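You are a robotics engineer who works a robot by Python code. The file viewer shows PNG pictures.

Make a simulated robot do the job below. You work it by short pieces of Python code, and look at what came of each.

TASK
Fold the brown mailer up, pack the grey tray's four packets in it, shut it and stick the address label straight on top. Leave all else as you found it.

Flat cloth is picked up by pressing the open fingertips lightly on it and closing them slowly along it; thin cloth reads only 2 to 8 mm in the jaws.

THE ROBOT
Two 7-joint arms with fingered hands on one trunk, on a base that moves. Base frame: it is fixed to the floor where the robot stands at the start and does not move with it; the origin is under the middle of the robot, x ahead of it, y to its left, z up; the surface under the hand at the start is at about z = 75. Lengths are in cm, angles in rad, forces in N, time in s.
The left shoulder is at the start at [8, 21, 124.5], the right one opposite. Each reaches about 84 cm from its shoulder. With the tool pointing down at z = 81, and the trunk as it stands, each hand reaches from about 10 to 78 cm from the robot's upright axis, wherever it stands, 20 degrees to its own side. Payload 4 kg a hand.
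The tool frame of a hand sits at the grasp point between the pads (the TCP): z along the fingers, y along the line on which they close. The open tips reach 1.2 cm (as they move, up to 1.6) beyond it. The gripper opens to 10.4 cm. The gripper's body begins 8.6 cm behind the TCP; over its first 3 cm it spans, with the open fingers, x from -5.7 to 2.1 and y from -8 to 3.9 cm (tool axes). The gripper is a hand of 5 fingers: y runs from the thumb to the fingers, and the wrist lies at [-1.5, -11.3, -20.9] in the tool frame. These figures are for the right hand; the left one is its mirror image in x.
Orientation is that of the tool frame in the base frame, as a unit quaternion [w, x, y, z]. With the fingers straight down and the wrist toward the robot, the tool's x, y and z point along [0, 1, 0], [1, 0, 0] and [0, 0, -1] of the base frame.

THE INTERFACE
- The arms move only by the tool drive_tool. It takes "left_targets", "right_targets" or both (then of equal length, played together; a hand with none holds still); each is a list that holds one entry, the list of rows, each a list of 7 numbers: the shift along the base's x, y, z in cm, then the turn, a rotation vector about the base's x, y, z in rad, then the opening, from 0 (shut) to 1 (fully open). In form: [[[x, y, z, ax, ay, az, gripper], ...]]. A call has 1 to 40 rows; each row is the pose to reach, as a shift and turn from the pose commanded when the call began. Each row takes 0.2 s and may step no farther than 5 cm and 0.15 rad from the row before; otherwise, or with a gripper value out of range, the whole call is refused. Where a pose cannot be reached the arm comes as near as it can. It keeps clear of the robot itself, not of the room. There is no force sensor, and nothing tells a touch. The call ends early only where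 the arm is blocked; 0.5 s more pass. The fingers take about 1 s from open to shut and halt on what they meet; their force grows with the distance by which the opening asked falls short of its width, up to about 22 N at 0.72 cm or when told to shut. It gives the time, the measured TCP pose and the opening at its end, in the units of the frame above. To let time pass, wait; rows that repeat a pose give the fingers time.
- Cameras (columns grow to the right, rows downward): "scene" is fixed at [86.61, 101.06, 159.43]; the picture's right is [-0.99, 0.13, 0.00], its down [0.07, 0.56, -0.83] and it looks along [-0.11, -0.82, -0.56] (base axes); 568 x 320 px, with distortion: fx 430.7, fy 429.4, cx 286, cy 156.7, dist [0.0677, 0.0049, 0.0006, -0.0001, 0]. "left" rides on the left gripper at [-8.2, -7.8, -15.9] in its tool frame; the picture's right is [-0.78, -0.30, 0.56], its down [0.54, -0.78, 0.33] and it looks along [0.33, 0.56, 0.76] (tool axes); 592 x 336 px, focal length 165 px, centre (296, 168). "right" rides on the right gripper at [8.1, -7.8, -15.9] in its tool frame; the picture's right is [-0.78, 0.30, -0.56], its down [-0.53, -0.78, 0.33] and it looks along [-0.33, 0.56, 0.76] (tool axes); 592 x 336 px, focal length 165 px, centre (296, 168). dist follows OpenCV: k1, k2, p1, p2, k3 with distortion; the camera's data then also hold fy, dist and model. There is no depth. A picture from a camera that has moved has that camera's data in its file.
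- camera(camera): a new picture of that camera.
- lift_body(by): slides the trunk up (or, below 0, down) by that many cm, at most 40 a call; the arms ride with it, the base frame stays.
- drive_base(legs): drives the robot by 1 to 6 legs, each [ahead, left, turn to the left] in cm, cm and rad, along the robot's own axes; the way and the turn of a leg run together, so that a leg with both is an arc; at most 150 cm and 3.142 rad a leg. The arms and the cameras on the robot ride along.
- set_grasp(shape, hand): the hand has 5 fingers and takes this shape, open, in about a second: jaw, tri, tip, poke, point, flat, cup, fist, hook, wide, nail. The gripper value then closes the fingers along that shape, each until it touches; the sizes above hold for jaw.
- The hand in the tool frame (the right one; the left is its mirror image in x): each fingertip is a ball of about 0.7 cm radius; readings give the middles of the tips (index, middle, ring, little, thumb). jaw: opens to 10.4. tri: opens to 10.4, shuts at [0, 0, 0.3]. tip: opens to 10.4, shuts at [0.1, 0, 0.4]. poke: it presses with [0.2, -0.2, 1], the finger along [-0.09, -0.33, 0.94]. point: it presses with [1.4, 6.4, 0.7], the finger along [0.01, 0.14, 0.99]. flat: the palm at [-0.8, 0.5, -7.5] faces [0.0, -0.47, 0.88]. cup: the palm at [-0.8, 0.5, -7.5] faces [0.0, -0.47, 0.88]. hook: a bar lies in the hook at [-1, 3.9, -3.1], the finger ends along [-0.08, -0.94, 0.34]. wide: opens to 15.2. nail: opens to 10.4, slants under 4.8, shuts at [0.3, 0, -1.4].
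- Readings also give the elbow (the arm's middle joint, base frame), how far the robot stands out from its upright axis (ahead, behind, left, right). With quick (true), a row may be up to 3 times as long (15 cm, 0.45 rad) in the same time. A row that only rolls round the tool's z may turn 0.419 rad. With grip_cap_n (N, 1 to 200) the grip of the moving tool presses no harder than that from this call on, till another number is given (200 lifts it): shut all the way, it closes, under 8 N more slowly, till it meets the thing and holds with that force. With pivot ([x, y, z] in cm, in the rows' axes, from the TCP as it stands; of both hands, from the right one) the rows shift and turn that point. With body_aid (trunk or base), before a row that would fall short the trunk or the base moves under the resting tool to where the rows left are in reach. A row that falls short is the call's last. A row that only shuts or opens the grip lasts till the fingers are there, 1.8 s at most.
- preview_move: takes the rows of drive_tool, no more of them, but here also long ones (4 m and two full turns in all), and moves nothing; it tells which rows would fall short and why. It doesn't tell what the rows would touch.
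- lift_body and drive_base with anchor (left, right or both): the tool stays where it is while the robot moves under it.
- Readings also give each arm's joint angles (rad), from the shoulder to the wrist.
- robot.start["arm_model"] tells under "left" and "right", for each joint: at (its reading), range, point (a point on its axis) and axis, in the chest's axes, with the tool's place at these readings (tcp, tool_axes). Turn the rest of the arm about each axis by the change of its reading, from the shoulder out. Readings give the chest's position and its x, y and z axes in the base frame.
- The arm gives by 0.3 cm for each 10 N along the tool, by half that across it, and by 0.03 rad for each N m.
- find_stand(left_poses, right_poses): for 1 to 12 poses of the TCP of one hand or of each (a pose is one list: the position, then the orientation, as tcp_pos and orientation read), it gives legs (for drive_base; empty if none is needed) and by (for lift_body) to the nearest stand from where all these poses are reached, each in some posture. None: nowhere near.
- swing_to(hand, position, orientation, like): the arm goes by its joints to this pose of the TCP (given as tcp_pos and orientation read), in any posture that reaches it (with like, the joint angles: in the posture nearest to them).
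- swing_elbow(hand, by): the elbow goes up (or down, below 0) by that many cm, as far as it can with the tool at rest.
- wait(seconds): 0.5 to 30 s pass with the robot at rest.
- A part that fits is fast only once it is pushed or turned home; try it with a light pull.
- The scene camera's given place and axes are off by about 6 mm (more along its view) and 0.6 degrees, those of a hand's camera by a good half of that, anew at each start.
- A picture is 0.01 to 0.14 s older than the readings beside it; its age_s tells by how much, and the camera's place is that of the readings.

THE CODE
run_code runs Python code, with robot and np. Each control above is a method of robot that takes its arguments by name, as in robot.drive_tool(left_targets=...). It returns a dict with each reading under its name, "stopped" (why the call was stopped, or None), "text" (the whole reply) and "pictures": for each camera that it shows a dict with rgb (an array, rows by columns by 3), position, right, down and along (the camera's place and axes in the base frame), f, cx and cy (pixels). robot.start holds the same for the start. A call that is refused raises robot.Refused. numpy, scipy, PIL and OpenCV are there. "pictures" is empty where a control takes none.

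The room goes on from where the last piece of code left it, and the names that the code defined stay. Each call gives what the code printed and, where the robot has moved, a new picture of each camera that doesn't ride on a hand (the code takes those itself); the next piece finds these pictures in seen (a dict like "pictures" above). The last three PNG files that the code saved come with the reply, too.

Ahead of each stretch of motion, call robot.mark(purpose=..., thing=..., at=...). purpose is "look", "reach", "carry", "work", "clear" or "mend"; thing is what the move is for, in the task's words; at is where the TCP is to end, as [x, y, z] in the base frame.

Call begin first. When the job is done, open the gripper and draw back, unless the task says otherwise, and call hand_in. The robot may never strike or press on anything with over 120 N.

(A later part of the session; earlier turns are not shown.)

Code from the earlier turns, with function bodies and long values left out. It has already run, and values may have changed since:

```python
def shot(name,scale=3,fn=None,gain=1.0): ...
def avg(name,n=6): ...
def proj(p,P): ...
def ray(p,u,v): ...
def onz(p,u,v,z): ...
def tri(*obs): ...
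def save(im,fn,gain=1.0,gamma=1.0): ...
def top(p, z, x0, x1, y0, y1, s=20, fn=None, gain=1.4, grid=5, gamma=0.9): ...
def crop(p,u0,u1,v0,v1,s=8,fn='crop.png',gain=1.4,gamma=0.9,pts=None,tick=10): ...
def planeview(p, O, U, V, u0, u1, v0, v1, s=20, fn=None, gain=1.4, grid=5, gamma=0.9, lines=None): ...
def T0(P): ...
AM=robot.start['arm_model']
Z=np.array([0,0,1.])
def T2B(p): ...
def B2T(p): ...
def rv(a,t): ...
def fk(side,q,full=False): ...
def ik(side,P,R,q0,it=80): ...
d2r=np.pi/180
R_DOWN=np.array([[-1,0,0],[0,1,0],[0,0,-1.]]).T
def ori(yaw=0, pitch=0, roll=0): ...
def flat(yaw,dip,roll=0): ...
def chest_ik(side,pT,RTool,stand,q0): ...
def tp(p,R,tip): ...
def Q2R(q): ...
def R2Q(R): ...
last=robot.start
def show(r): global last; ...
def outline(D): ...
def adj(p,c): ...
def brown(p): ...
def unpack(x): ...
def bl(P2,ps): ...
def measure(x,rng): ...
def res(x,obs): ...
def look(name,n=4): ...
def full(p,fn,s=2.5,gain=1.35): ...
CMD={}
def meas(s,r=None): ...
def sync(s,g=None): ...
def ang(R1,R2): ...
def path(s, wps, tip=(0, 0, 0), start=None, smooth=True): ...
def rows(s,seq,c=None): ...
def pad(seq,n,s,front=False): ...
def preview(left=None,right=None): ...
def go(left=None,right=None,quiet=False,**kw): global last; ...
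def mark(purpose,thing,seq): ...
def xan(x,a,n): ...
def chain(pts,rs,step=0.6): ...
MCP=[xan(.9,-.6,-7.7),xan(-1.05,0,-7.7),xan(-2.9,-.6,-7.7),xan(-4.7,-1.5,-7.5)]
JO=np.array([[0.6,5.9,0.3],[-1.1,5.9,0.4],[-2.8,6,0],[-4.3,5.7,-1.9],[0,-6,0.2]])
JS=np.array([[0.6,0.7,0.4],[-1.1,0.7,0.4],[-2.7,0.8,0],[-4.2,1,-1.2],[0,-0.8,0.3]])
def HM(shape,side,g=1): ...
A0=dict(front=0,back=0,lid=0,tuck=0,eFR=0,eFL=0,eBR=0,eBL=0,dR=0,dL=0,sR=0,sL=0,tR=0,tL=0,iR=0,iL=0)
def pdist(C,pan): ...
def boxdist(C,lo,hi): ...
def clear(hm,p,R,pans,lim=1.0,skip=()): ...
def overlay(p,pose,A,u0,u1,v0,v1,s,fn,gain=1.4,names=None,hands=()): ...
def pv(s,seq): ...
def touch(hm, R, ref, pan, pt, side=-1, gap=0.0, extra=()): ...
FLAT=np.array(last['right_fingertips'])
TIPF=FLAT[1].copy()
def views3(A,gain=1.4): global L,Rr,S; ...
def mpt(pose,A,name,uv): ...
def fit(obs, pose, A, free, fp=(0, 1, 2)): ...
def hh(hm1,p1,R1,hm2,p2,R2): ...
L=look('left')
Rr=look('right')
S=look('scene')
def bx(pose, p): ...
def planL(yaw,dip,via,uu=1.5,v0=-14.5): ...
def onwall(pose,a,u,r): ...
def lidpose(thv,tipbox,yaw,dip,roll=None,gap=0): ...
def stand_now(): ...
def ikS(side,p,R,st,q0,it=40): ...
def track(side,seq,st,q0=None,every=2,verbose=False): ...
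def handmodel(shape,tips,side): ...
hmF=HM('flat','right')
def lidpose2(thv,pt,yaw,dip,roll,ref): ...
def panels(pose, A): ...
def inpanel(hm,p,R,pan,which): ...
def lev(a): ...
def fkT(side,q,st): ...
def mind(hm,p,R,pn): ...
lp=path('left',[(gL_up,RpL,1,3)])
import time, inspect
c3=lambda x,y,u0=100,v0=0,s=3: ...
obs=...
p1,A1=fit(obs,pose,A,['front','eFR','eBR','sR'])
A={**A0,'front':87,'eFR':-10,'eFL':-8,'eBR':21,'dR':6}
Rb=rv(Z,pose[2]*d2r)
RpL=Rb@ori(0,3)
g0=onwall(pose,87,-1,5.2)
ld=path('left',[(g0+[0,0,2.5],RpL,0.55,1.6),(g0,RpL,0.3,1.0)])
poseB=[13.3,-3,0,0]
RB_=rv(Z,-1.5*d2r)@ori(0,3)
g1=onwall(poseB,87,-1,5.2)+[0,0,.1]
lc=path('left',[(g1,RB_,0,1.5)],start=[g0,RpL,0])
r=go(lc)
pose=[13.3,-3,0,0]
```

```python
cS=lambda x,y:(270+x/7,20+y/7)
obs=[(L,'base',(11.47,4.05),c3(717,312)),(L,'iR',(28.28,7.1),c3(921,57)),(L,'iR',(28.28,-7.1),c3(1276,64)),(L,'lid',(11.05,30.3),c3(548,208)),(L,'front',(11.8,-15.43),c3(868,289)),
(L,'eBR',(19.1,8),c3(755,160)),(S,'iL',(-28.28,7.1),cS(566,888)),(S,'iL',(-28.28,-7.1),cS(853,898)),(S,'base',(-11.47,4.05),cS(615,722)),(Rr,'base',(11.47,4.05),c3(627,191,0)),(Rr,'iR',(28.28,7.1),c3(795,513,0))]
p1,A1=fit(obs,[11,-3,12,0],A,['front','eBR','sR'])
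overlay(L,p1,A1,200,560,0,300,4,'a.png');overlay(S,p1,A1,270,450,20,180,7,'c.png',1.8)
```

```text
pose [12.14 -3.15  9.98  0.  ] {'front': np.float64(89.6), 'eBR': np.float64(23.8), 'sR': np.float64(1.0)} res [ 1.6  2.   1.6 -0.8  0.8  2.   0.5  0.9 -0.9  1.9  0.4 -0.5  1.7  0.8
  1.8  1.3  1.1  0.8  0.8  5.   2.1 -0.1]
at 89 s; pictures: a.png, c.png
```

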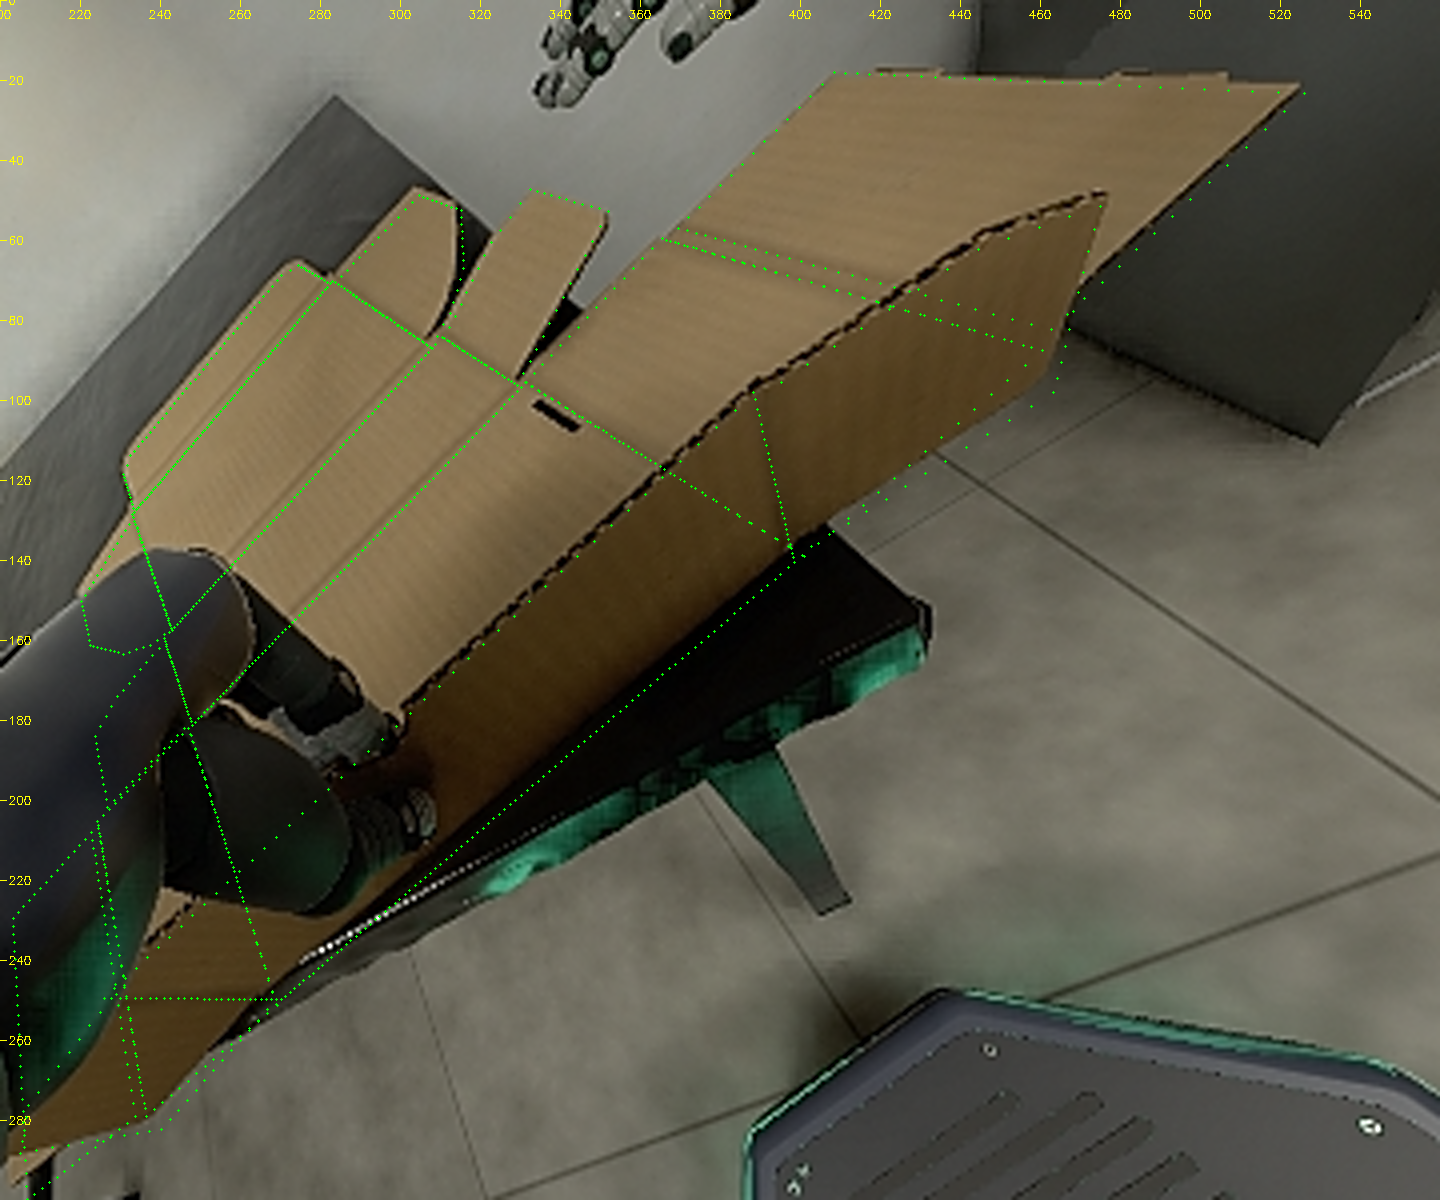

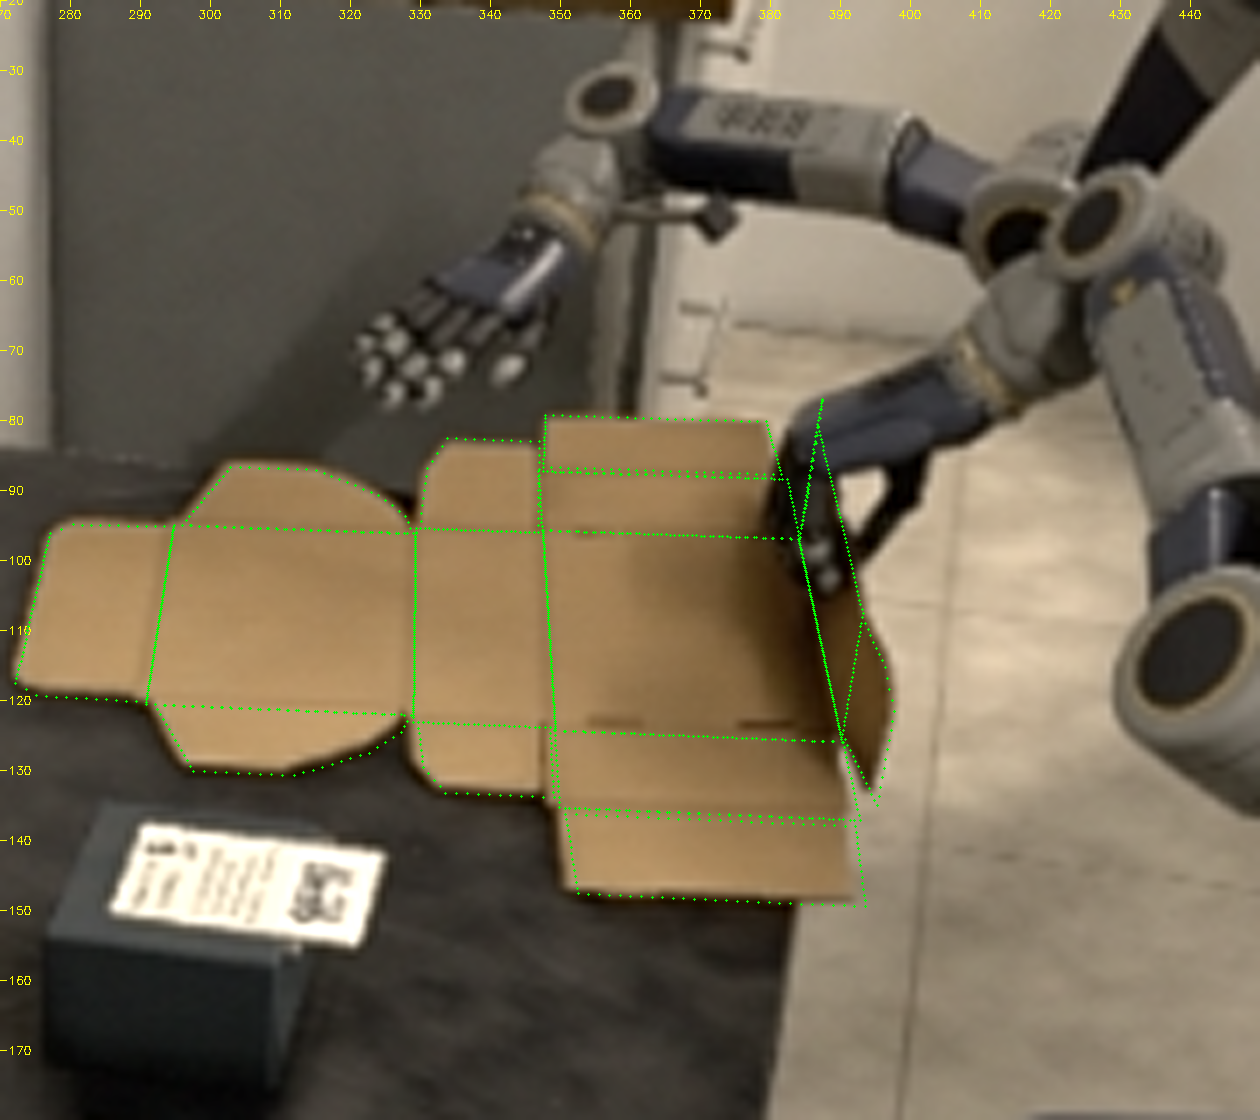

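```python
pose=[12.14,-3.0,10.0,0];A={**A,'front':88,'eBR':23}
print(stand_now(),MCP)
for j in robot.start['arm_model']['right']['joints'] if 'joints' in robot.start['arm_model']['right'] else []: print(j)
print(robot.start['arm_model']['right'].keys())
print({k:v for k,v in last.items() if k not in('pictures','text')})
```

```text
[np.float64(19.318986343357867), np.float64(-46.7021195093451), 0.22000000000000003, -10.219999999999999] [array([ 0.9       ,  3.09828956, -7.074645  ]), array([-1.05      ,  3.62753475, -6.79197995]), array([-2.9       ,  3.09828956, -7.074645  ]), array([-4.7       ,  2.21020009, -7.3222275 ])]
dict_keys(['at', 'range', 'point', 'axis', 'slides', 'tcp', 'tool_axes'])
{'stopped': None, 'clock': 88.7, 'left_tcp_pos': [26.36, -44.86, 80.26], 'left_orientation': [0.023, 0.838, 0.544, 0.015], 'left_gripper_width': 0.0, 'left_shape': 'jaw', 'left_fingertips': [[-0.43, 0.52, 0.62], [1.0, 0.31, 0.2], [2.66, 0.09, -0.09], [4.16, 0.07, -1.3], [-0.18, -0.81, 0.19]], 'left_joint angles': [0.524, 0.672, -1.768, 2.066, 0.019, -1.59, 1.171], 'left_elbow': [19.92, -10.12, 91.04], 'right_tcp_pos': [38.1, -79.53, 73.19], 'right_orientation': [0.076, 0.385, 0.902, 0.178], 'right_gripper_width': 0.02, 'right_shape': 'flat', 'right_fingertips': [[1.2, 9.61, -2.39], [-1.1, 10.34, -1.54], [-3.31, 9.86, -2.43], [-5.47, 7.64, -3.6], [3.97, 5.63, -4.72]], 'right_joint angles': [0.817, 0.616, -0.325, 0.899, 1.225, -1.473, -1.607], 'right_elbow': [3.29, -73.36, 88.61], "left joints allow a turn about the tool's z of": [4.363, -0.524], 'trunk travel left (down, up)': [-51.9, 32.1], 'robot x, y, heading': [-9.29, -37.46, -0.175], 'stands out': [62.6, 27.0, 38.5, 54.7], 'chest position': [-8.59, -37.7, 114.33], 'chest axes': [[0.9839, -0.1785, -0.0022], [0.1785, 0.9839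, 0.0008], [0.0021, -0.0012, 1.0]]}
at 89 s; pictures: none, as the robot has not moved
```

```python
print(np.round(AM['right']['range'],2).tolist());print(np.round(AM['left']['range'],2).tolist())
P0=[0,0,0,0]
def cl(hm,p,R,pans):
    Sx,lab=hm;C=p+Sx[:,:3]@R.T
    return {k:(lambda d:(d.min(),lab[d.argmin()]))(pdist(C,v)[0]-0.12-Sx[:,3]) for k,v in pans.items()}
res=[]
for g in(1,0.7):
  hm=HM('jaw','left',g);tp=JS+(JO-JS)*g;tp[:,0]*=-1
  for yaw in(-100,-90,-80,-70,-60):
    for lean in(0,10,20,30):
      for vi in(-3,-2,-1,0):
        R=rv(Z,yaw*d2r)@rv([0,1,0],lean*d2r)@R_DOWN
        tt=tp@R.T;p=np.array([8,vi,0])-tt[0]*[1,1,0];p[2]=0.85-tt[:,2].min()
        pn=panels(P0,{**A,'back':138,'eBR':0})
        c=cl(hm,p,R,{k:pn[k] for k in('front','back')})
        for la in range(0,-90,-5):
            pn=panels(P0,{**A,'back':138,'lid':la});c2=cl(hm,p,R,{k:pn[k] for k in('lid','tuck','dR','dL')})
            if min(v[0] for v in c2.values())>0:break
        if c['front'][0]>-0.6 and c['back'][0]>-0.3: res.append((la,g,yaw,lean,vi,round(c['front'][0],1),c['front'][1],round(c['back'][0],1),c['back'][1],(tt[:,2]+p[2]).round(1)))
for x in sorted(res,key=lambda x:-x[0])[:40]:print(x)
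```

```text
[[-1.87, 1.87], [-1.15, 2.16], [-2.57, 2.57], [0.03, 2.57], [-2.86, 2.86], [-2.01, 2.01], [-3.0, 3.0]]
[[-1.87, 1.87], [-1.15, 2.16], [-2.57, 2.57], [0.03, 2.57], [-2.86, 2.86], [-2.01, 2.01], [-3.0, 3.0]]
(-15, 1, -60, 20, -3, np.float64(-0.4), np.str_('palm'), np.float64(1.0), np.str_('little'), array([0.8, 1.3, 2.3, 4.6, 1.1]))
(-25, 1, -60, 10, -3, np.float64(-0.3), np.str_('thumb'), np.float64(0.6), np.str_('little'), array([0.8, 1. , 1.7, 3.9, 1.1]))
(-30, 1, -100, 30, -3, np.float64(-0.0), np.str_('palm'), np.float64(1.0), np.str_('little'), array([0.8, 1.6, 2.8, 5.2, 1.2]))
(-30, 0.7, -100, 30, -3, np.float64(-0.3), np.str_('palm'), np.float64(1.0), np.str_('little'), array([0.8, 1.6, 2.8, 5. , 1.2]))
(-35, 1, -90, 20, -3, np.float64(0.4), np.str_('thumb'), np.float64(0.4), np.str_('little'), array([0.8, 1.3, 2.3, 4.6, 1.1]))
(-35, 0.7, -90, 20, -3, np.float64(0.4), np.str_('thumb'), np.float64(0.4), np.str_('little'), array([0.8, 1.4, 2.3, 4.4, 1.1]))
(-40, 1, -100, 20, -3, np.float64(1.3), np.str_('palm'), np.float64(0.4), np.str_('little'), array([0.8, 1.3, 2.3, 4.6, 1.1]))
(-40, 0.7, -100, 20, -3, np.float64(1.0), np.str_('palm'), np.float64(0.5), np.str_('little'), array([0.8, 1.4, 2.3, 4.4, 1.1]))
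(-85, 1, -100, 10, -3, np.float64(2.7), np.str_('palm'), np.float64(-0.2), np.str_('little'), array([0.8, 1. , 1.7, 3.9, 1.1]))
(-85, 1, -100, 30, -2, np.float64(1.0), np.str_('palm'), np.float64(-0.0), np.str_('little'), array([0.8, 1.6, 2.8, 5.2, 1.2]))
(-85, 1, -90, 10, -3, np.float64(1.9), np.str_('thumb'), np.float64(-0.2), np.str_('little'), array([0.8, 1. , 1.7, 3.9, 1.1]))
(-85, 1, -90, 30, -2, np.float64(-0.3), np.str_('thumb'), np.float64(-0.0), np.str_('little'), array([0.8, 1.6, 2.8, 5.2, 1.2]))
(-85, 1, -80, 10, -3, np.float64(0.4), np.str_('thumb'), np.float64(-0.0), np.str_('little'), array([0.8, 1. , 1.7, 3.9, 1.1]))
(-85, 0.7, -100, 10, -3, np.float64(2.5), np.str_('palm'), np.float64(-0.1), np.str_('little'), array([0.8, 1.1, 1.8, 3.7, 1.1]))
(-85, 0.7, -100, 30, -2, np.float64(0.7), np.str_('palm'), np.float64(-0.0), np.str_('little'), array([0.8, 1.6, 2.8, 5. , 1.2]))
(-85, 0.7, -100, 30, 0, np.float64(2.7), np.str_('palm'), np.float64(-0.3), np.str_('ring'), array([0.8, 1.6, 2.8, 5. , 1.2]))
(-85, 0.7, -90, 10, -3, np.float64(1.9), np.str_('thumb'), np.float64(-0.2), np.str_('little'), array([0.8, 1.1, 1.8, 3.7, 1.1]))
(-85, 0.7, -90, 30, -2, np.float64(-0.3), np.str_('thumb'), np.float64(-0.1), np.str_('little'), array([0.8, 1.6, 2.8, 5. , 1.2]))
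(-85, 0.7, -80, 10, -3, np.float64(0.7), np.str_('thumb'), np.float64(-0.2), np.str_('little'), array([0.8, 1.1, 1.8, 3.7, 1.1]))
(-85, 0.7, -70, 10, -3, np.float64(-0.5), np.str_('thumb'), np.float64(-0.0), np.str_('little'), array([0.8, 1.1, 1.8, 3.7, 1.1]))
at 89 s; pictures: none, as the robot has not moved
```

```python
poseC=[14.3,1.0,-25,0];RbC=rv(Z,poseC[2]*d2r)
RING=FLAT[2]
def palmR(phi,psi,tau,Rb_): return Rb_@rv([1,0,0],phi*d2r)@rv(Z,psi*d2r)@rv([1,0,0],tau*d2r)@rv([0,1,0],np.pi)@flat(0,0)
def lidang(t): return -np.clip((t-105)/33*35,0,40)
def stroke(ps,ths,ur=8.8,rr=6.3,verbose=False):
    Rb_=rv(Z,ps[2]*d2r);out=[]
    for t in ths:
        phi=np.interp(t,[0,30,90,140],[15,30,80,108]);psi=np.interp(t,[0,60,100,140],[85,92,100,102]);tau=np.interp(t,[0,90,140],[18,14,12])
        R=palmR(phi,psi,tau,Rb_);Aa={**A,'back':t,'lid':lidang(t),'eBR':np.interp(t,[90,110,140],[23,10,0])};pn=panels(ps,Aa)
        p=touch(hmF,R,RING,pn['back'],(ur,7.7+rr),extra=(pn['lid'],))
        if verbose:print(t,(p+R@RING).round(1),clear(hmF,p,R,pn,1.0))
        out.append([p,R,1.0])
    return out
sq=stroke(poseC,[0,5,15,30,45,60,75,90,105,120,130,140],verbose=True)
st=stand_now();print(CMD['right'][2])
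q0=np.array(last['right_joint angles'])
# way in: roll to palm-up while dropping beside the table
tp0=sq[0][0]+sq[0][1]@TIPF
Rmid=palmR(100,85,-5,RbC)
pre=path('right',[(tp0+[7,-1,1],Rmid,None,3),(tp0+[3.5,-1,-2.5],sq[0][1],None,3),(tp0+[0,0,-1],None,None,2)],tip=TIPF)
print(len(pre))
for s_ in ([st[0],st[1],st[2],st[3]],[st[0],st[1],st[2],-20],[26,-46,0.35,-15],[30,-44,0.5,-15],[30,-44,0.5,-25]):
    w,m,q=track('right',pre,s_,q0,2);w2,m2,q2=track('right',sq,s_,q,1,verbose=s_[3]==st[3]);print(s_,w,m,q.round(2),w2,m2,q2.round(2))
```

```text
0 [28.2 10.  -2.3] ['back-middle 0.7', 'lid-index 0.0', 'dR-index 0.9', 'table-ring 0.8']
5 [28.3 10.1 -1.6] ['back-middle 0.6', 'lid-index 0.0', 'dR-index 0.9', 'table-ring 0.9']
15 [28.3 10.2 -0.1] ['back-middle 0.5', 'lid-index 0.0', 'dR-index 1.0', 'table-ring 0.9']
30 [28.1  9.8  2.1] ['back-middle 0.4', 'lid-middle 0.0']
45 [27.7  9.   3.7] ['back-ring 0.3', 'lid-middle 0.0']
60 [27.2  7.9  5. ] ['back-ring 0.2', 'lid-middle 0.0', 'eBR-little 0.8']
75 [26.6  6.5  5.9] ['back-ring 0.1', 'lid-middle 0.0', 'eBR-little 0.5']
90 [25.9  5.   6.3] ['back-ring 0.0', 'lid-middle 0.0', 'eBR-little 0.3']
105 [25.2  3.5  6.3] ['back-ring 0.0', 'lid-middle 0.3', 'eBR-little 0.1']
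120 [24.6  2.2  6. ] ['back-little 0.0', 'lid-middle 0.5', 'eBR-little 0.1']
130 [24.2  1.4  5.6] ['back-little 0.0', 'lid-index 0.6', 'eBR-little 0.1']
140 [23.8  0.6  5.1] ['back-little 0.0', 'lid-index 0.3', 'eBR-little 0.1']
1.0
24
[ 0.35  1.31 -0.15  0.03  2.01 -2.01 -0.6 ] 33.4 1.53
[ 0.35  1.35 -0.16  0.03  1.96 -2.01 -0.67] 33.5 1.59
[ 0.35  1.38 -0.19  0.03  1.91 -2.01 -0.69] 31.7 1.57
[ 0.37  1.35 -0.22  0.03  1.86 -2.01 -0.62] 26.6 1.36
[ 0.4   1.28 -0.28  0.03  1.8  -2.01 -0.58] 20.1 1.08
[ 0.51  1.06 -0.32  0.03  1.77 -2.01 -0.37] 9.3 0.48
[ 0.8   0.77 -0.89  0.43  2.19 -2.01 -0.09] 1.0 0.04
[ 1.05  0.77 -1.2   0.81  2.23 -1.85 -0.11] 0.0 0.0
[ 1.2   0.76 -1.33  1.05  2.17 -1.72 -0.11] 0.0 0.0
[ 1.33  0.74 -1.42  1.23  2.07 -1.62 -0.14] 0.0 0.0
[ 1.41  0.72 -1.48  1.34  2.   -1.56 -0.17] 0.0 0.0
[ 1.49  0.7  -1.55  1.44  1.93 -1.5  -0.2 ] 0.0 0.0
[ 1.49  0.71 -1.55  1.44  1.94 -1.49 -0.2 ] 0.0 0.0
[np.float64(19.318986343357867), np.float64(-46.7021195093451), 0.22000000000000003, -10.219999999999999] 69.7 0.0 [ 0.32  1.3  -0.17  0.03  2.05 -2.01 -0.63] 65.3 0.0 [ 1.49  0.71 -1.55  1.44  1.94 -1.49 -0.2 ]
[np.float64(19.318986343357867), np.float64(-46.7021195093451), 0.22000000000000003, -20] 31.3 0.0 [ 0.59  0.91  0.08  0.03  1.87 -2.01  0.27] 11.8 0.0 [ 1.46  0.8  -1.39  1.64  2.01 -1.54  0.07]
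[26, -46, 0.35, -15] 38.0 0.0 [ 0.58  0.94 -0.01  0.03  1.93 -2.01 -0.06] 23.3 0.0 [ 1.67  0.68 -1.61  1.71  1.88 -1.4   0.02]
[30, -44, 0.5, -15] 21.3 0.0 [ 0.76  0.62  0.15  0.03  1.83 -2.01  0.21] 6.1 0.0 [ 1.09  0.01 -0.38  1.86  1.32 -2.    0.05]
[30, -44, 0.5, -25] 0.0 0.05 [ 0.96  0.18 -0.31  0.91  2.34 -1.82  0.79] 0.0 0.17 [ 1.56  0.34 -0.98  2.05  1.66 -1.81  0.47]
at 89 s; pictures: none, as the robot has not moved
```

```python
def W_(ps,p,R): return [bx(ps,p),rv(Z,ps[2]*d2r)@R,1.0]
def hs(yaw,dip,roll=0): return rv(Z,yaw*d2r)@rv([1,0,0],-dip*d2r)@rv([0,1,0],(90+roll)*d2r)@flat(0,0)
print(hs(90,0).round(2))
def earkeys(ps):
    o=[]
    for tip,yaw in(((16.5,8.5,4.5),95),((12.6,3,4.5),85),((7.3,4.6,4.5),75),((21,0,4.5),70),((16.5,-9.3,4.5),65),((12.6,-3,4.5),75),((7.3,-4.6,4.5),85)):
        R=hs(yaw,18);o.append(W_(ps,np.array(tip)-R@TIPF,R))
    return o
def sidekeys(ps):
    o=[]
    for p,pit in(((25,-1.5,-6.5),75),((20,-1.5,4),85),((13,-1.5,9),80),((9.5,-1.5,6.5),35),((11.8,-1.5,4),0)):
        o.append(W_(ps,p,ori(90,pit)))
    return o
def holdpose(ps,idx,yaw,lean,g=1,press=0.0):
    tp=JS+(JO-JS)*g;tp[:,0]*=-1
    R=rv(Z,yaw*d2r)@rv([0,1,0],lean*d2r)@R_DOWN;tt=tp@R.T;p=np.array([*idx,0])-tt[0]*[1,1,0];p[2]=0.88-tt[:,2].min()-press
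    o=W_(ps,p,R);o[2]=g;return o
def trk(side,seq,st,q,it=25):
    worst=0;mm=9;el=99
    for p,R,*_ in seq:
        q,ep,er,mg=ikS(side,p,R,st,q,it);worst=max(worst,ep+er*20);mm=min(mm,mg)
        e=fkT(side,q,st)[2][3];el=min(el,boxdist(e[None],(-150,-12.1,-3.5),(26.7,56,0))[0])
    return round(worst,1),round(mm,2),round(el),q
qL=np.array(last['left_joint angles'])
t0=time.time()
for byaw in(-25,):
  ps=[14.3,1,byaw,0];sq=stroke(ps,[0,30,60,90,120,140]);ek=earkeys(ps);sk=sidekeys(ps)
  for s_ in ([24,-44,0.22,-25],[24,-42,0.4,-25],[30,-44,0.3,-25],[30,-42,0.5,-25],[30,-42,0.5,-20],[34,-40,0.5,-22],[36,-38,0.7,-22],[28,-40,0.6,-22]):
    a=trk('right',sq,s_,np.array([0.96,0.18,-0.31,0.91,2.34,-1.82,0.79]));b=trk('right',ek,s_,a[3]);c=trk('right',sk,s_,b[3])
    l=[trk('left',[holdpose(ps,(5,-2.6),y,ln)],s_,qL,40)[:3] for y,ln in((-90,0),(-90,22),(-60,20),(-30,0))]
    print(byaw,s_,a[:3],b[:3],c[:3],'L',l)
print(time.time()-t0)
```

```text
[[-0.   -0.88 -0.47]
 [-0.    0.47 -0.88]
 [ 1.    0.   -0.  ]]
-25 [24, -44, 0.22, -25] (np.float64(0.0), np.float64(0.15), 22) (np.float64(14.8), np.float64(0.0), 41) (np.float64(20.8), np.float64(0.0), 45) L [(np.float64(0.0), np.float64(0.47), 20), (np.float64(0.0), np.float64(0.76), 19), (np.float64(0.0), np.float64(0.63), 23), (np.float64(0.0), np.float64(0.58), 21)]
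-25 [24, -42, 0.4, -25] (np.float64(0.0), np.float64(0.11), 20) (np.float64(10.5), np.float64(0.0), 20) (np.float64(0.0), np.float64(0.02), 21) L [(np.float64(0.0), np.float64(0.45), 20), (np.float64(0.0), np.float64(0.74), 20), (np.float64(0.0), np.float64(0.71), 23), (np.float64(0.0), np.float64(0.65), 21)]
-25 [30, -44, 0.3, -25] (np.float64(0.0), np.float64(0.23), 26) (np.float64(22.6), np.float64(0.0), 41) (np.float64(24.0), np.float64(0.0), 47) L [(np.float64(0.0), np.float64(0.4), 22), (np.float64(0.0), np.float64(0.65), 21), (np.float64(0.0), np.float64(0.73), 26), (np.float64(0.0), np.float64(0.66), 25)]
-25 [30, -42, 0.5, -25] (np.float64(0.0), np.float64(0.1), 22) (np.float64(12.0), np.float64(0.0), 25) (np.float64(0.0), np.float64(0.07), 25) L [(np.float64(0.0), np.float64(0.37), 22), (np.float64(0.0), np.float64(0.62), 22), (np.float64(0.0), np.float64(0.83), 27), (np.float64(0.0), np.float64(0.76), 26)]
-25 [30, -42, 0.5, -20] (np.float64(1.5), np.float64(0.0), 22) (np.float64(10.2), np.float64(0.0), 25) (np.float64(0.0), np.float64(0.09), 20) L [(np.float64(0.0), np.float64(0.42), 24), (np.float64(0.0), np.float64(0.65), 32), (np.float64(0.0), np.float64(0.86), 30), (np.float64(0.0), np.float64(0.79), 28)]
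-25 [34, -40, 0.5, -22] (np.float64(0.0), np.float64(0.06), 25) (np.float64(20.8), np.float64(0.0), 25) (np.float64(0.0), np.float64(0.11), 25) L [(np.float64(0.0), np.float64(0.39), 24), (np.float64(0.0), np.float64(0.61), 31), (np.float64(0.0), np.float64(0.8), 30), (np.float64(0.0), np.float64(0.73), 29)]
-25 [36, -38, 0.7, -22] (np.float64(2.4), np.float64(0.0), 21) (np.float64(24.8), np.float64(0.0), 28) (np.float64(0.2), np.float64(0.0), 23) L [(np.float64(0.0), np.float64(0.32), 25), (np.float64(0.0), np.float64(0.63), 32), (np.float64(0.0), np.float64(0.9), 31), (np.float64(0.0), np.float64(0.86), 31)]
-25 [28, -40, 0.6, -22] (np.float64(10.7), np.float64(0.0), 17) (np.float64(17.0), np.float64(0.0), 21) (np.float64(3.7), np.float64(0.0), 16) L [(np.float64(0.0), np.float64(0.41), 23), (np.float64(0.0), np.float64(0.6), 31), (np.float64(0.0), np.float64(0.84), 28), (np.float64(0.0), np.float64(0.77), 26)]
6.670339107513428
at 89 s; pictures: none, as the robot has not moved
```

```python
f3=lambda a:tuple(float(x) for x in a[:3])
for byaw,pu,pvv in((-25,14.3,1),(-25,14.3,3),(-18,15.5,1)):
  ps=[pu,pvv,byaw,0];sq=stroke(ps,[0,30,60,90,120,140]);ek=earkeys(ps);sk=sidekeys(ps)
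  for xy in ([19.3,-46.7,0.22],[26,-47,0.22],[30,-46,0.3]):
    out=[]
    for z_ in(-24,-30):
        a=trk('right',sq,xy+[z_],np.array([0.96,0.18,-0.31,0.91,2.34,-1.82,0.79]));out.append((z_,f3(a),'L',f3(trk('left',[holdpose(ps,(5,-2.6),-90,0),holdpose(ps,(5,-2.6),-90,22)],xy+[z_],qL,40))))
    print(ps,xy,'back',out)
    out=[]
    for z_ in(-15,-8,0):
        b=trk('right',ek,xy+[z_],a[3]);c=trk('right',sk,xy+[z_],b[3]);out.append((z_,f3(b),f3(c)))
    print('     ears/side',out)
```

```text
[14.3, 1, -25, 0] [19.3, -46.7, 0.22] back [(-24, (0.0, 0.01, 19.0), 'L', (0.0, 0.49, 18.0)), (-30, (0.0, 0.12, 21.0), 'L', (0.0, 0.42, 15.0))]
     ears/side [(-15, (12.8, 0.0, 42.0), (13.0, 0.0, 40.0)), (-8, (15.8, 0.0, 42.0), (3.5, 0.0, 28.0)), (0, (17.7, 0.0, 42.0), (33.0, 0.0, 29.0))]
[14.3, 1, -25, 0] [26, -47, 0.22] back [(-24, (0.0, 0.13, 23.0), 'L', (0.0, 0.43, 20.0)), (-30, (0.0, 0.22, 24.0), 'L', (0.0, 0.36, 17.0))]
     ears/side [(-15, (14.7, 0.0, 43.0), (12.5, 0.0, 44.0)), (-8, (18.7, 0.0, 44.0), (4.3, 0.0, 37.0)), (0, (20.7, 0.0, 44.0), (28.6, 0.0, 31.0))]
[14.3, 1, -25, 0] [30, -46, 0.3] back [(-24, (0.0, 0.2, 25.0), 'L', (0.0, 0.39, 22.0)), (-30, (0.0, 0.28, 26.0), 'L', (0.0, 0.32, 19.0))]
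     ears/side [(-15, (22.0, 0.0, 41.0), (18.9, 0.0, 46.0)), (-8, (25.2, 0.0, 42.0), (13.6, 0.0, 42.0)), (0, (26.5, 0.0, 44.0), (24.5, 0.0, 32.0))]
[14.3, 3, -25, 0] [19.3, -46.7, 0.22] back [(-24, (1.3, 0.0, 18.0), 'L', (0.0, 0.46, 17.0)), (-30, (0.0, 0.1, 19.0), 'L', (0.0, 0.39, 15.0))]
     ears/side [(-15, (10.2, 0.0, 41.0), (9.5, 0.0, 37.0)), (-8, (12.7, 0.0, 41.0), (2.8, 0.0, 27.0)), (0, (14.5, 0.0, 42.0), (35.3, 0.0, 29.0))]
[14.3, 3, -25, 0] [26, -47, 0.22] back [(-24, (0.0, 0.1, 22.0), 'L', (0.0, 0.4, 19.0)), (-30, (0.0, 0.21, 23.0), 'L', (0.0, 0.33, 17.0))]
     ears/side [(-15, (10.8, 0.0, 42.0), (8.7, 0.0, 43.0)), (-8, (15.1, 0.0, 43.0), (0.0, 0.12, 31.0)), (0, (17.1, 0.0, 44.0), (31.0, 0.0, 31.0))]
[14.3, 3, -25, 0] [30, -46, 0.3] back [(-24, (0.0, 0.18, 24.0), 'L', (0.0, 0.36, 21.0)), (-30, (0.0, 0.27, 25.0), 'L', (0.0, 0.29, 18.0))]
     ears/side [(-15, (17.5, 0.0, 42.0), (16.4, 0.0, 44.0)), (-8, (20.9, 0.0, 42.0), (9.4, 0.0, 38.0)), (0, (22.5, 0.0, 44.0), (26.5, 0.0, 32.0))]
[15.5, 1, -18, 0] [19.3, -46.7, 0.22] back [(-24, (12.7, 0.0, 20.0), 'L', (0.0, 0.56, 17.0)), (-30, (1.0, 0.0, 19.0), 'L', (0.0, 0.49, 15.0))]
     ears/side [(-15, (6.7, 0.0, 41.0), (1.0, 0.0, 26.0)), (-8, (8.2, 0.0, 41.0), (17.0, 0.0, 28.0)), (0, (10.3, 0.0, 39.0), (40.7, 0.0, 30.0))]
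[15.5, 1, -18, 0] [26, -47, 0.22] back [(-24, (2.7, 0.0, 22.0), 'L', (0.0, 0.51, 20.0)), (-30, (0.0, 0.1, 22.0), 'L', (0.0, 0.43, 17.0))]
     ears/side [(-15, (5.6, 0.0, 43.0), (0.6, 0.0, 38.0)), (-8, (9.7, 0.0, 44.0), (2.2, 0.0, 31.0)), (0, (0.0, 0.04, 36.0), (43.3, 0.0, 33.0))]
[15.5, 1, -18, 0] [30, -46, 0.3] back [(-24, (0.0, 0.07, 23.0), 'L', (0.0, 0.46, 21.0)), (-30, (0.0, 0.18, 25.0), 'L', (0.0, 0.39, 19.0))]
     ears/side [(-15, (11.3, 0.0, 45.0), (8.5, 0.0, 45.0)), (-8, (15.2, 0.0, 45.0), (0.0, 0.05, 31.0)), (0, (17.4, 0.0, 45.0), (31.7, 0.0, 32.0))]
at 89 s; pictures: none, as the robot has not moved
```

```python
rng=np.random.default_rng(0)
def best_ik(side,p,R,st,n=12,q0=None):
    lo,hi=np.array(AM[side]['range']).T;o=[]
    for i in range(n):
        q=lo+(hi-lo)*(0.15+0.7*rng.random(7)) if (i or q0 is None) else q0
        q,ep,er,mg=ikS(side,p,R,st,q,50)
        if ep+20*er<0.3:o.append((round(float(mg),2),q.round(2).tolist(),fkT(side,q,st)[2][3].round(0).tolist()))
    o.sort(key=lambda x:-x[0]);return o
ps=[14.3,1,-25,0];ek=earkeys(ps);sk=sidekeys(ps);s_=[22,-47,0.22,-15]
q=np.array([1.5,0.5,-1.2,1.7,1.8,-1.6,0.2])
for k in ek+sk:
    q,ep,er,mg=ikS('right',k[0],k[1],s_,q,25);b=best_ik('right',k[0],k[1],s_,8)
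    print((k[0]+k[1]@[-1.5,-11.3,-20.9]).round(0),q.round(2),round(ep+20*er,1),'|',b[:1])
print(fkT('right',q,s_)[2].round(0))
```

```text
[61. -1. 13.] [ 1.55  0.79 -1.43  1.34  2.06 -1.67  0.04] 0.0 | [(0.32, [1.35, 1.44, -2.25, 1.34, -0.12, 1.28, 2.63], [68.0, -23.0, 32.0])]
[54. -9. 13.] [ 1.79  0.97 -1.97  1.73  2.26 -1.1   0.03] 0.0 | [(0.19, [1.43, 1.47, -2.38, 1.73, 0.05, 0.84, 2.49], [69.0, -25.0, 33.0])]
[ 48. -10.  13.] [ 1.71  0.93 -2.04  1.83  2.19 -0.73  0.15] 0.0 | [(0.74, [-1.1, -0.41, 1.27, 1.83, 1.62, -1.26, 0.37], [52.0, -40.0, 7.0])]
[ 57. -22.  13.] [ 1.87  1.43 -2.49  1.96  2.86 -0.78 -0.64] 6.1 | [(0.48, [-0.38, -0.67, 0.97, 1.96, 1.82, -1.5, 0.13], [50.0, -52.0, 12.0])]
[ 48. -31.  13.] [ 1.87  1.3  -2.57  2.23  2.86 -0.41 -0.99] 13.3 | [(0.26, [0.31, -0.89, 0.33, 2.21, 1.57, -1.46, -0.05], [38.0, -59.0, 17.0])]
[ 49. -19.  13.] [ 1.87  1.2  -2.41  2.04  2.56 -0.58 -0.3 ] 0.8 | [(0.5, [-0.17, -0.47, 0.62, 2.04, 1.55, -1.51, 0.23], [45.0, -49.0, 9.0])]
[ 46. -14.  13.] [ 1.71  1.02 -2.22  1.95  2.26 -0.71  0.02] 0.0 | [(0.62, [-0.91, -0.51, 0.97, 1.95, 1.67, -1.28, 0.3], [54.0, -43.0, 9.0])]
[ 58. -19. -12.] [ 1.87  0.61 -2.27  0.91  2.86 -1.65 -2.53] 5.0 | [(0.35, [-1.16, -0.59, 0.91, 0.92, -0.3, 1.66, 0.64], [58.0, -39.0, 10.0])]
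[ 52. -17.  -5.] [ 1.87  0.66 -2.32  1.29  2.86 -1.51 -2.47] 12.7 | [(0.51, [-1.03, -0.59, 0.85, 1.3, -0.24, 1.49, 0.75], [57.0, -42.0, 10.0])]
[ 47. -14.   2.] [ 1.87  0.65 -2.28  1.58  2.86 -1.12 -2.4 ] 8.4 | [(0.66, [-0.36, -0.29, 0.62, 1.58, -0.84, 1.35, 1.19], [45.0, -44.0, 6.0])]
[ 42. -12.  17.] [ 1.47  1.12 -2.09  2.02  1.98 -0.2  -1.1 ] 0.0 | [(0.55, [0.83, -0.11, -0.5, 2.02, 1.11, -1.41, -1.14], [39.0, -39.0, 5.0])]
[35. -9. 25.] [ 0.55  2.1  -2.55  2.03  2.42  0.14 -0.48] 0.0 | [(0.53, [1.14, 0.72, -1.48, 2.03, 0.93, -1.34, -0.22], [57.0, -24.0, 12.0])]
[[ 41. -35.  42.]
 [ 41. -35.  35.]
 [ 43. -27.  39.]
 [ 50. -11.  51.]
 [ 45. -12.  43.]
 [ 35.  -9.  25.]
 [ 31.  -7.  19.]]
at 89 s; pictures: none, as the robot has not moved
```

```python
poseC=[14.6,1.8,-23,0];RbC=rv(Z,poseC[2]*d2r)
p,R,g=CMD['left'];loc=rv(Z,-10*d2r)@(p-[12.14,-3.0,0])
wl=[]
for f in(0.33,0.67,1):
    ps=np.array([12.14,-3.0,10,0])*(1-f)+np.array(poseC)*f
    wl.append((bx(ps,loc)+[0,0,-0.1*f],rv(Z,(ps[2]-10)*d2r)@R,0,1.2,5.5))
lc2=path('left',wl)
Rw=palmR(55,85,5,RbC)
rw=path('right',[(np.array([37,14,10.]),palmR(120,88,-5,RbC),None,3),(bx(poseC,(22,15.5,13)),Rw,None,3)],tip=TIPF)
print(len(lc2),len(rw),pv('left',lc2),pv('right',rw))
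n=max(len(lc2),len(rw))
for i in range(0,n,2):
    f=min(1,(i+1)/len(lc2));ps=np.array([12.14,-3.0,10,0])*(1-f)+np.array(poseC)*f;q=rw[min(i,len(rw)-1)]
    print(i,clear(hmF,q[0],q[1],panels(ps,A),2.5),end=' ')
print(track('right',rw,stand_now()),track('left',lc2,stand_now()))
```

```text
17 17 every row is in reach right hand would fall short: row 14, 15, 16, 17 (row 14: joint 5, 6 at its end (1 is at the shoulder); short by 0.7 cm and 0.07 rad; the last pose is in reach with the trunk moved by -5.0 cm; with body_aid the robot looks for a place from which the rows are in
0 [] 2 [] 4 [] 6 [] 8 [] 10 [] 12 [] 14 [] 16 [] (np.float64(10.5), np.float64(0.0), array([ 1.06797985,  0.85249689, -0.88366416,  0.2894427 ,  2.36272021,
       -2.00713   ,  0.12957326])) (np.float64(0.0), np.float64(0.47), array([ 0.68171664,  0.66140822, -1.47506105,  1.85781881,  0.5713036 ,
       -1.16795575,  0.18076243]))
at 89 s; pictures: scene
```

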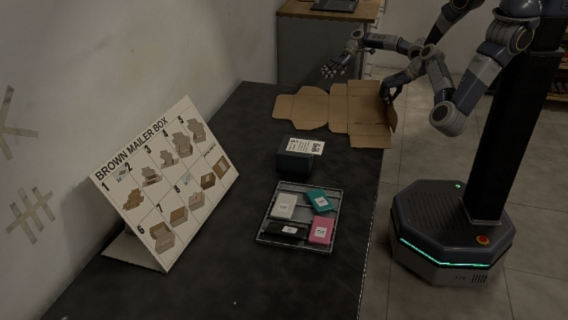

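```python
Rw=palmR(72,74,0,RbC)
rw=path('right',[(np.array([36,13.5,10.]),palmR(125,82,-8,RbC),None,3),(bx(poseC,(21.5,15,13)),Rw,None,3)],tip=TIPF)
t=pv('right',rw);print(len(rw),t)
assert t.startswith('every')
for i in range(0,len(lc2),2):
    f=min(1,(i+1)/len(lc2));ps=np.array([12.14,-3.0,10,0])*(1-f)+np.array(poseC)*f;q=rw[min(i,len(rw)-1)]
    assert not clear(hmF,q[0],q[1],panels(ps,A),1.5)
mark('carry','brown mailer',lc2)
r=go(lc2,rw)
pose=list(poseC);views3(A)
```

```text
15 right hand would fall short: row 14, 15 (row 14: joint 5, 6 at its end (1 is at the shoulder); short by 1.6 cm and 0.122 rad; the last pose is in reach with the trunk moved by -5.0 cm; with body_aid the robot looks for a place from which the rows are in reach)
Traceback (most recent call last):
  File "code67", line 4, in <module>
    assert t.startswith('every')
           ~~~~~~~~~~~~^^^^^^^^^
AssertionError
at 89 s; pictures: scene
```

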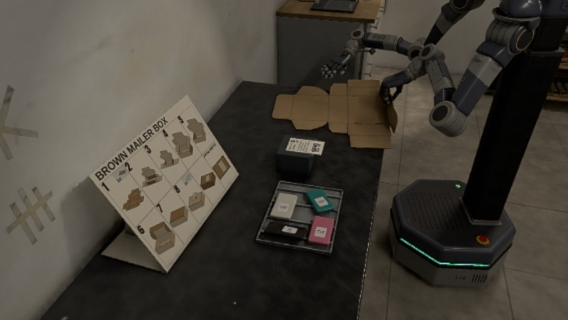

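```python
st=stand_now();qR=np.array(last['right_joint angles'])
for phi,psi,tau,w in((90,100,-10,13),(70,98,-10,13),(55,95,-10,13),(55,95,-15,13),(40,90,-12,13),(55,95,-10,15)):
    Rw=palmR(phi,psi,tau,RbC)
    rw=path('right',[(np.array([36,13.5,10.]),palmR(130,95,-12,RbC),None,3),(bx(poseC,(21.5,15,w)),Rw,None,3)],tip=TIPF)
    a=trk('right',rw,st,qR);print(phi,psi,tau,w,f3(a),a[3].round(2),pv('right',rw)[:60])
for s_ in([19.3,-46.7,.22,-27],[19.3,-46.7,.22,-31],[24,-46,.22,-27],[24,-46,.22,-31]):
    q=np.array([0.96,0.18,-0.31,0.91,2.34,-1.82,0.79]);print(s_)
    for k in stroke(poseC,[0,30,60,90,140]):
        q,ep,er,mg=ikS('right',k[0],k[1],s_,q,30);print('   ',q.round(2),round(ep+20*er,1))
```

```text
90 100 -10 13 (0.0, 0.25, 28.0) [ 1.56  0.79 -1.2   1.13  2.11 -1.76 -0.05] every row is in reach
70 98 -10 13 (0.0, 0.19, 28.0) [ 1.5   0.79 -1.16  1.03  2.22 -1.82  0.24] every row is in reach
55 95 -10 13 (0.0, 0.15, 28.0) [ 1.47  0.74 -1.08  0.98  2.25 -1.86  0.48] every row is in reach
55 95 -15 13 (0.0, 0.2, 28.0) [ 1.53  0.66 -1.01  1.12  2.13 -1.8   0.57] every row is in reach
40 90 -12 13 (0.0, 0.17, 28.0) [ 1.48  0.59 -0.9   1.05  2.17 -1.83  0.79] every row is in reach
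55 95 -10 15 (0.0, 0.16, 28.0) [ 1.47  0.74 -1.04  1.04  2.25 -1.85  0.55] every row is in reach
[19.3, -46.7, 0.22, -27]
    [ 0.58  0.57 -0.06  0.5   2.26 -1.96  0.87] 0.0
    [ 0.67  0.67 -0.27  0.61  2.31 -1.98  0.81] 0.0
    [ 0.85  0.79 -0.67  0.8   2.38 -1.96  0.56] 0.0
    [ 1.06  0.91 -0.99  1.15  2.34 -1.82  0.37] 0.0
    [ 1.32  0.93 -1.19  1.64  2.12 -1.59  0.23] 0.0
[19.3, -46.7, 0.22, -31]
    [ 0.57  0.5  -0.04  0.74  2.29 -1.85  1.02] 0.0
    [ 0.66  0.63 -0.21  0.79  2.3  -1.9   0.95] 0.0
    [ 0.84  0.79 -0.59  0.91  2.37 -1.92  0.69] 0.0
    [ 1.04  0.94 -0.9   1.2   2.35 -1.82  0.49] 0.0
    [ 1.28  0.99 -1.09  1.67  2.16 -1.61  0.33] 0.0
[24, -46, 0.22, -27]
    [ 0.45  0.47 -0.01  0.64  2.27 -1.86  0.85] 0.0
    [ 0.56  0.57 -0.2   0.75  2.27 -1.88  0.81] 0.0
    [ 0.78  0.7  -0.61  0.93  2.31 -1.86  0.58] 0.0
    [ 0.99  0.83 -0.94  1.25  2.26 -1.73  0.43] 0.0
    [ 1.23  0.86 -1.17  1.73  2.02 -1.51  0.32] 0.0
[24, -46, 0.22, -31]
    [ 0.45  0.42  0.01  0.85  2.29 -1.76  0.98] 0.0
    [ 0.54  0.55 -0.13  0.91  2.25 -1.81  0.94] 0.0
    [ 0.75  0.71 -0.52  1.03  2.3  -1.82  0.71] 0.0
    [ 0.96  0.86 -0.85  1.3   2.27 -1.73  0.55] 0.0
    [ 1.18  0.92 -1.07  1.75  2.07 -1.53  0.43] 0.0
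at 89 s; pictures: scene
```

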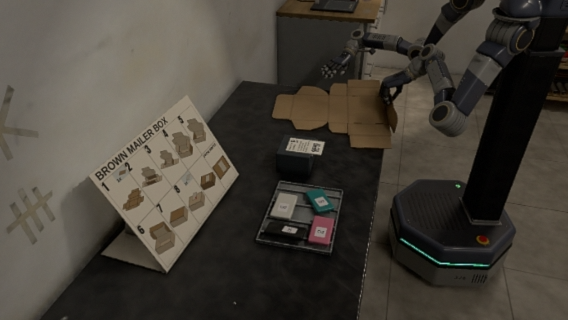

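```python
Rw=palmR(42,90,-12,RbC)
rw=path('right',[(np.array([36,13.5,11.]),palmR(125,95,-12,RbC),None,3),(bx(poseC,(21.5,15.5,15.5)),Rw,None,3)],tip=TIPF)
t=pv('right',rw);print(len(rw),t)
assert t.startswith('every')
for i in range(0,len(lc2),2):
    f=min(1,(i+1)/len(lc2));ps=np.array([12.14,-3.0,10,0])*(1-f)+np.array(poseC)*f;q=rw[min(i,len(rw)-1)]
    assert not clear(hmF,q[0],q[1],panels(ps,A),1.5)
mark('carry','brown mailer',lc2)
r=go(lc2,rw)
pose=list(poseC);views3(A)
```

```text
19 every row is in reach
stopped: None t 93.5
left [10.5  -5.2   5.22] y [0.56 0.83 0.05] z [ 0.02  0.04 -1.  ] w 0.0 q [ 0.69  1.   -1.74  1.89  0.65 -0.98  0.53] elb [-24. -29.  24.]
right [44.75  0.28 21.9 ] y [-0.54  0.7  -0.48] z [-0.79 -0.22  0.57] w 0.02 q [ 1.24  0.49 -0.42  1.14  1.95 -1.96  0.92] elb [ 49. -28.  12.]
left err [ 0.11 -0.23  0.03] 0.008 tips [[-0.66, 0.44, 0.44], [0.99, 0.44, 0.31], [2.65, 0.13, 0.02], [4.16, 0.07, -1.3], [-0.14, -0.83, 0.32]]
right err [-0.21 -0.29 -0.36] 0.002 tips [[1.2, 9.61, -2.39], [-1.1, 10.34, -1.54], [-3.31, 9.86, -2.43], [-5.47, 7.64, -3.6], [3.97, 5.63, -4.72]]
at 94 s; pictures: scene, a.png, b.png, c.png
```

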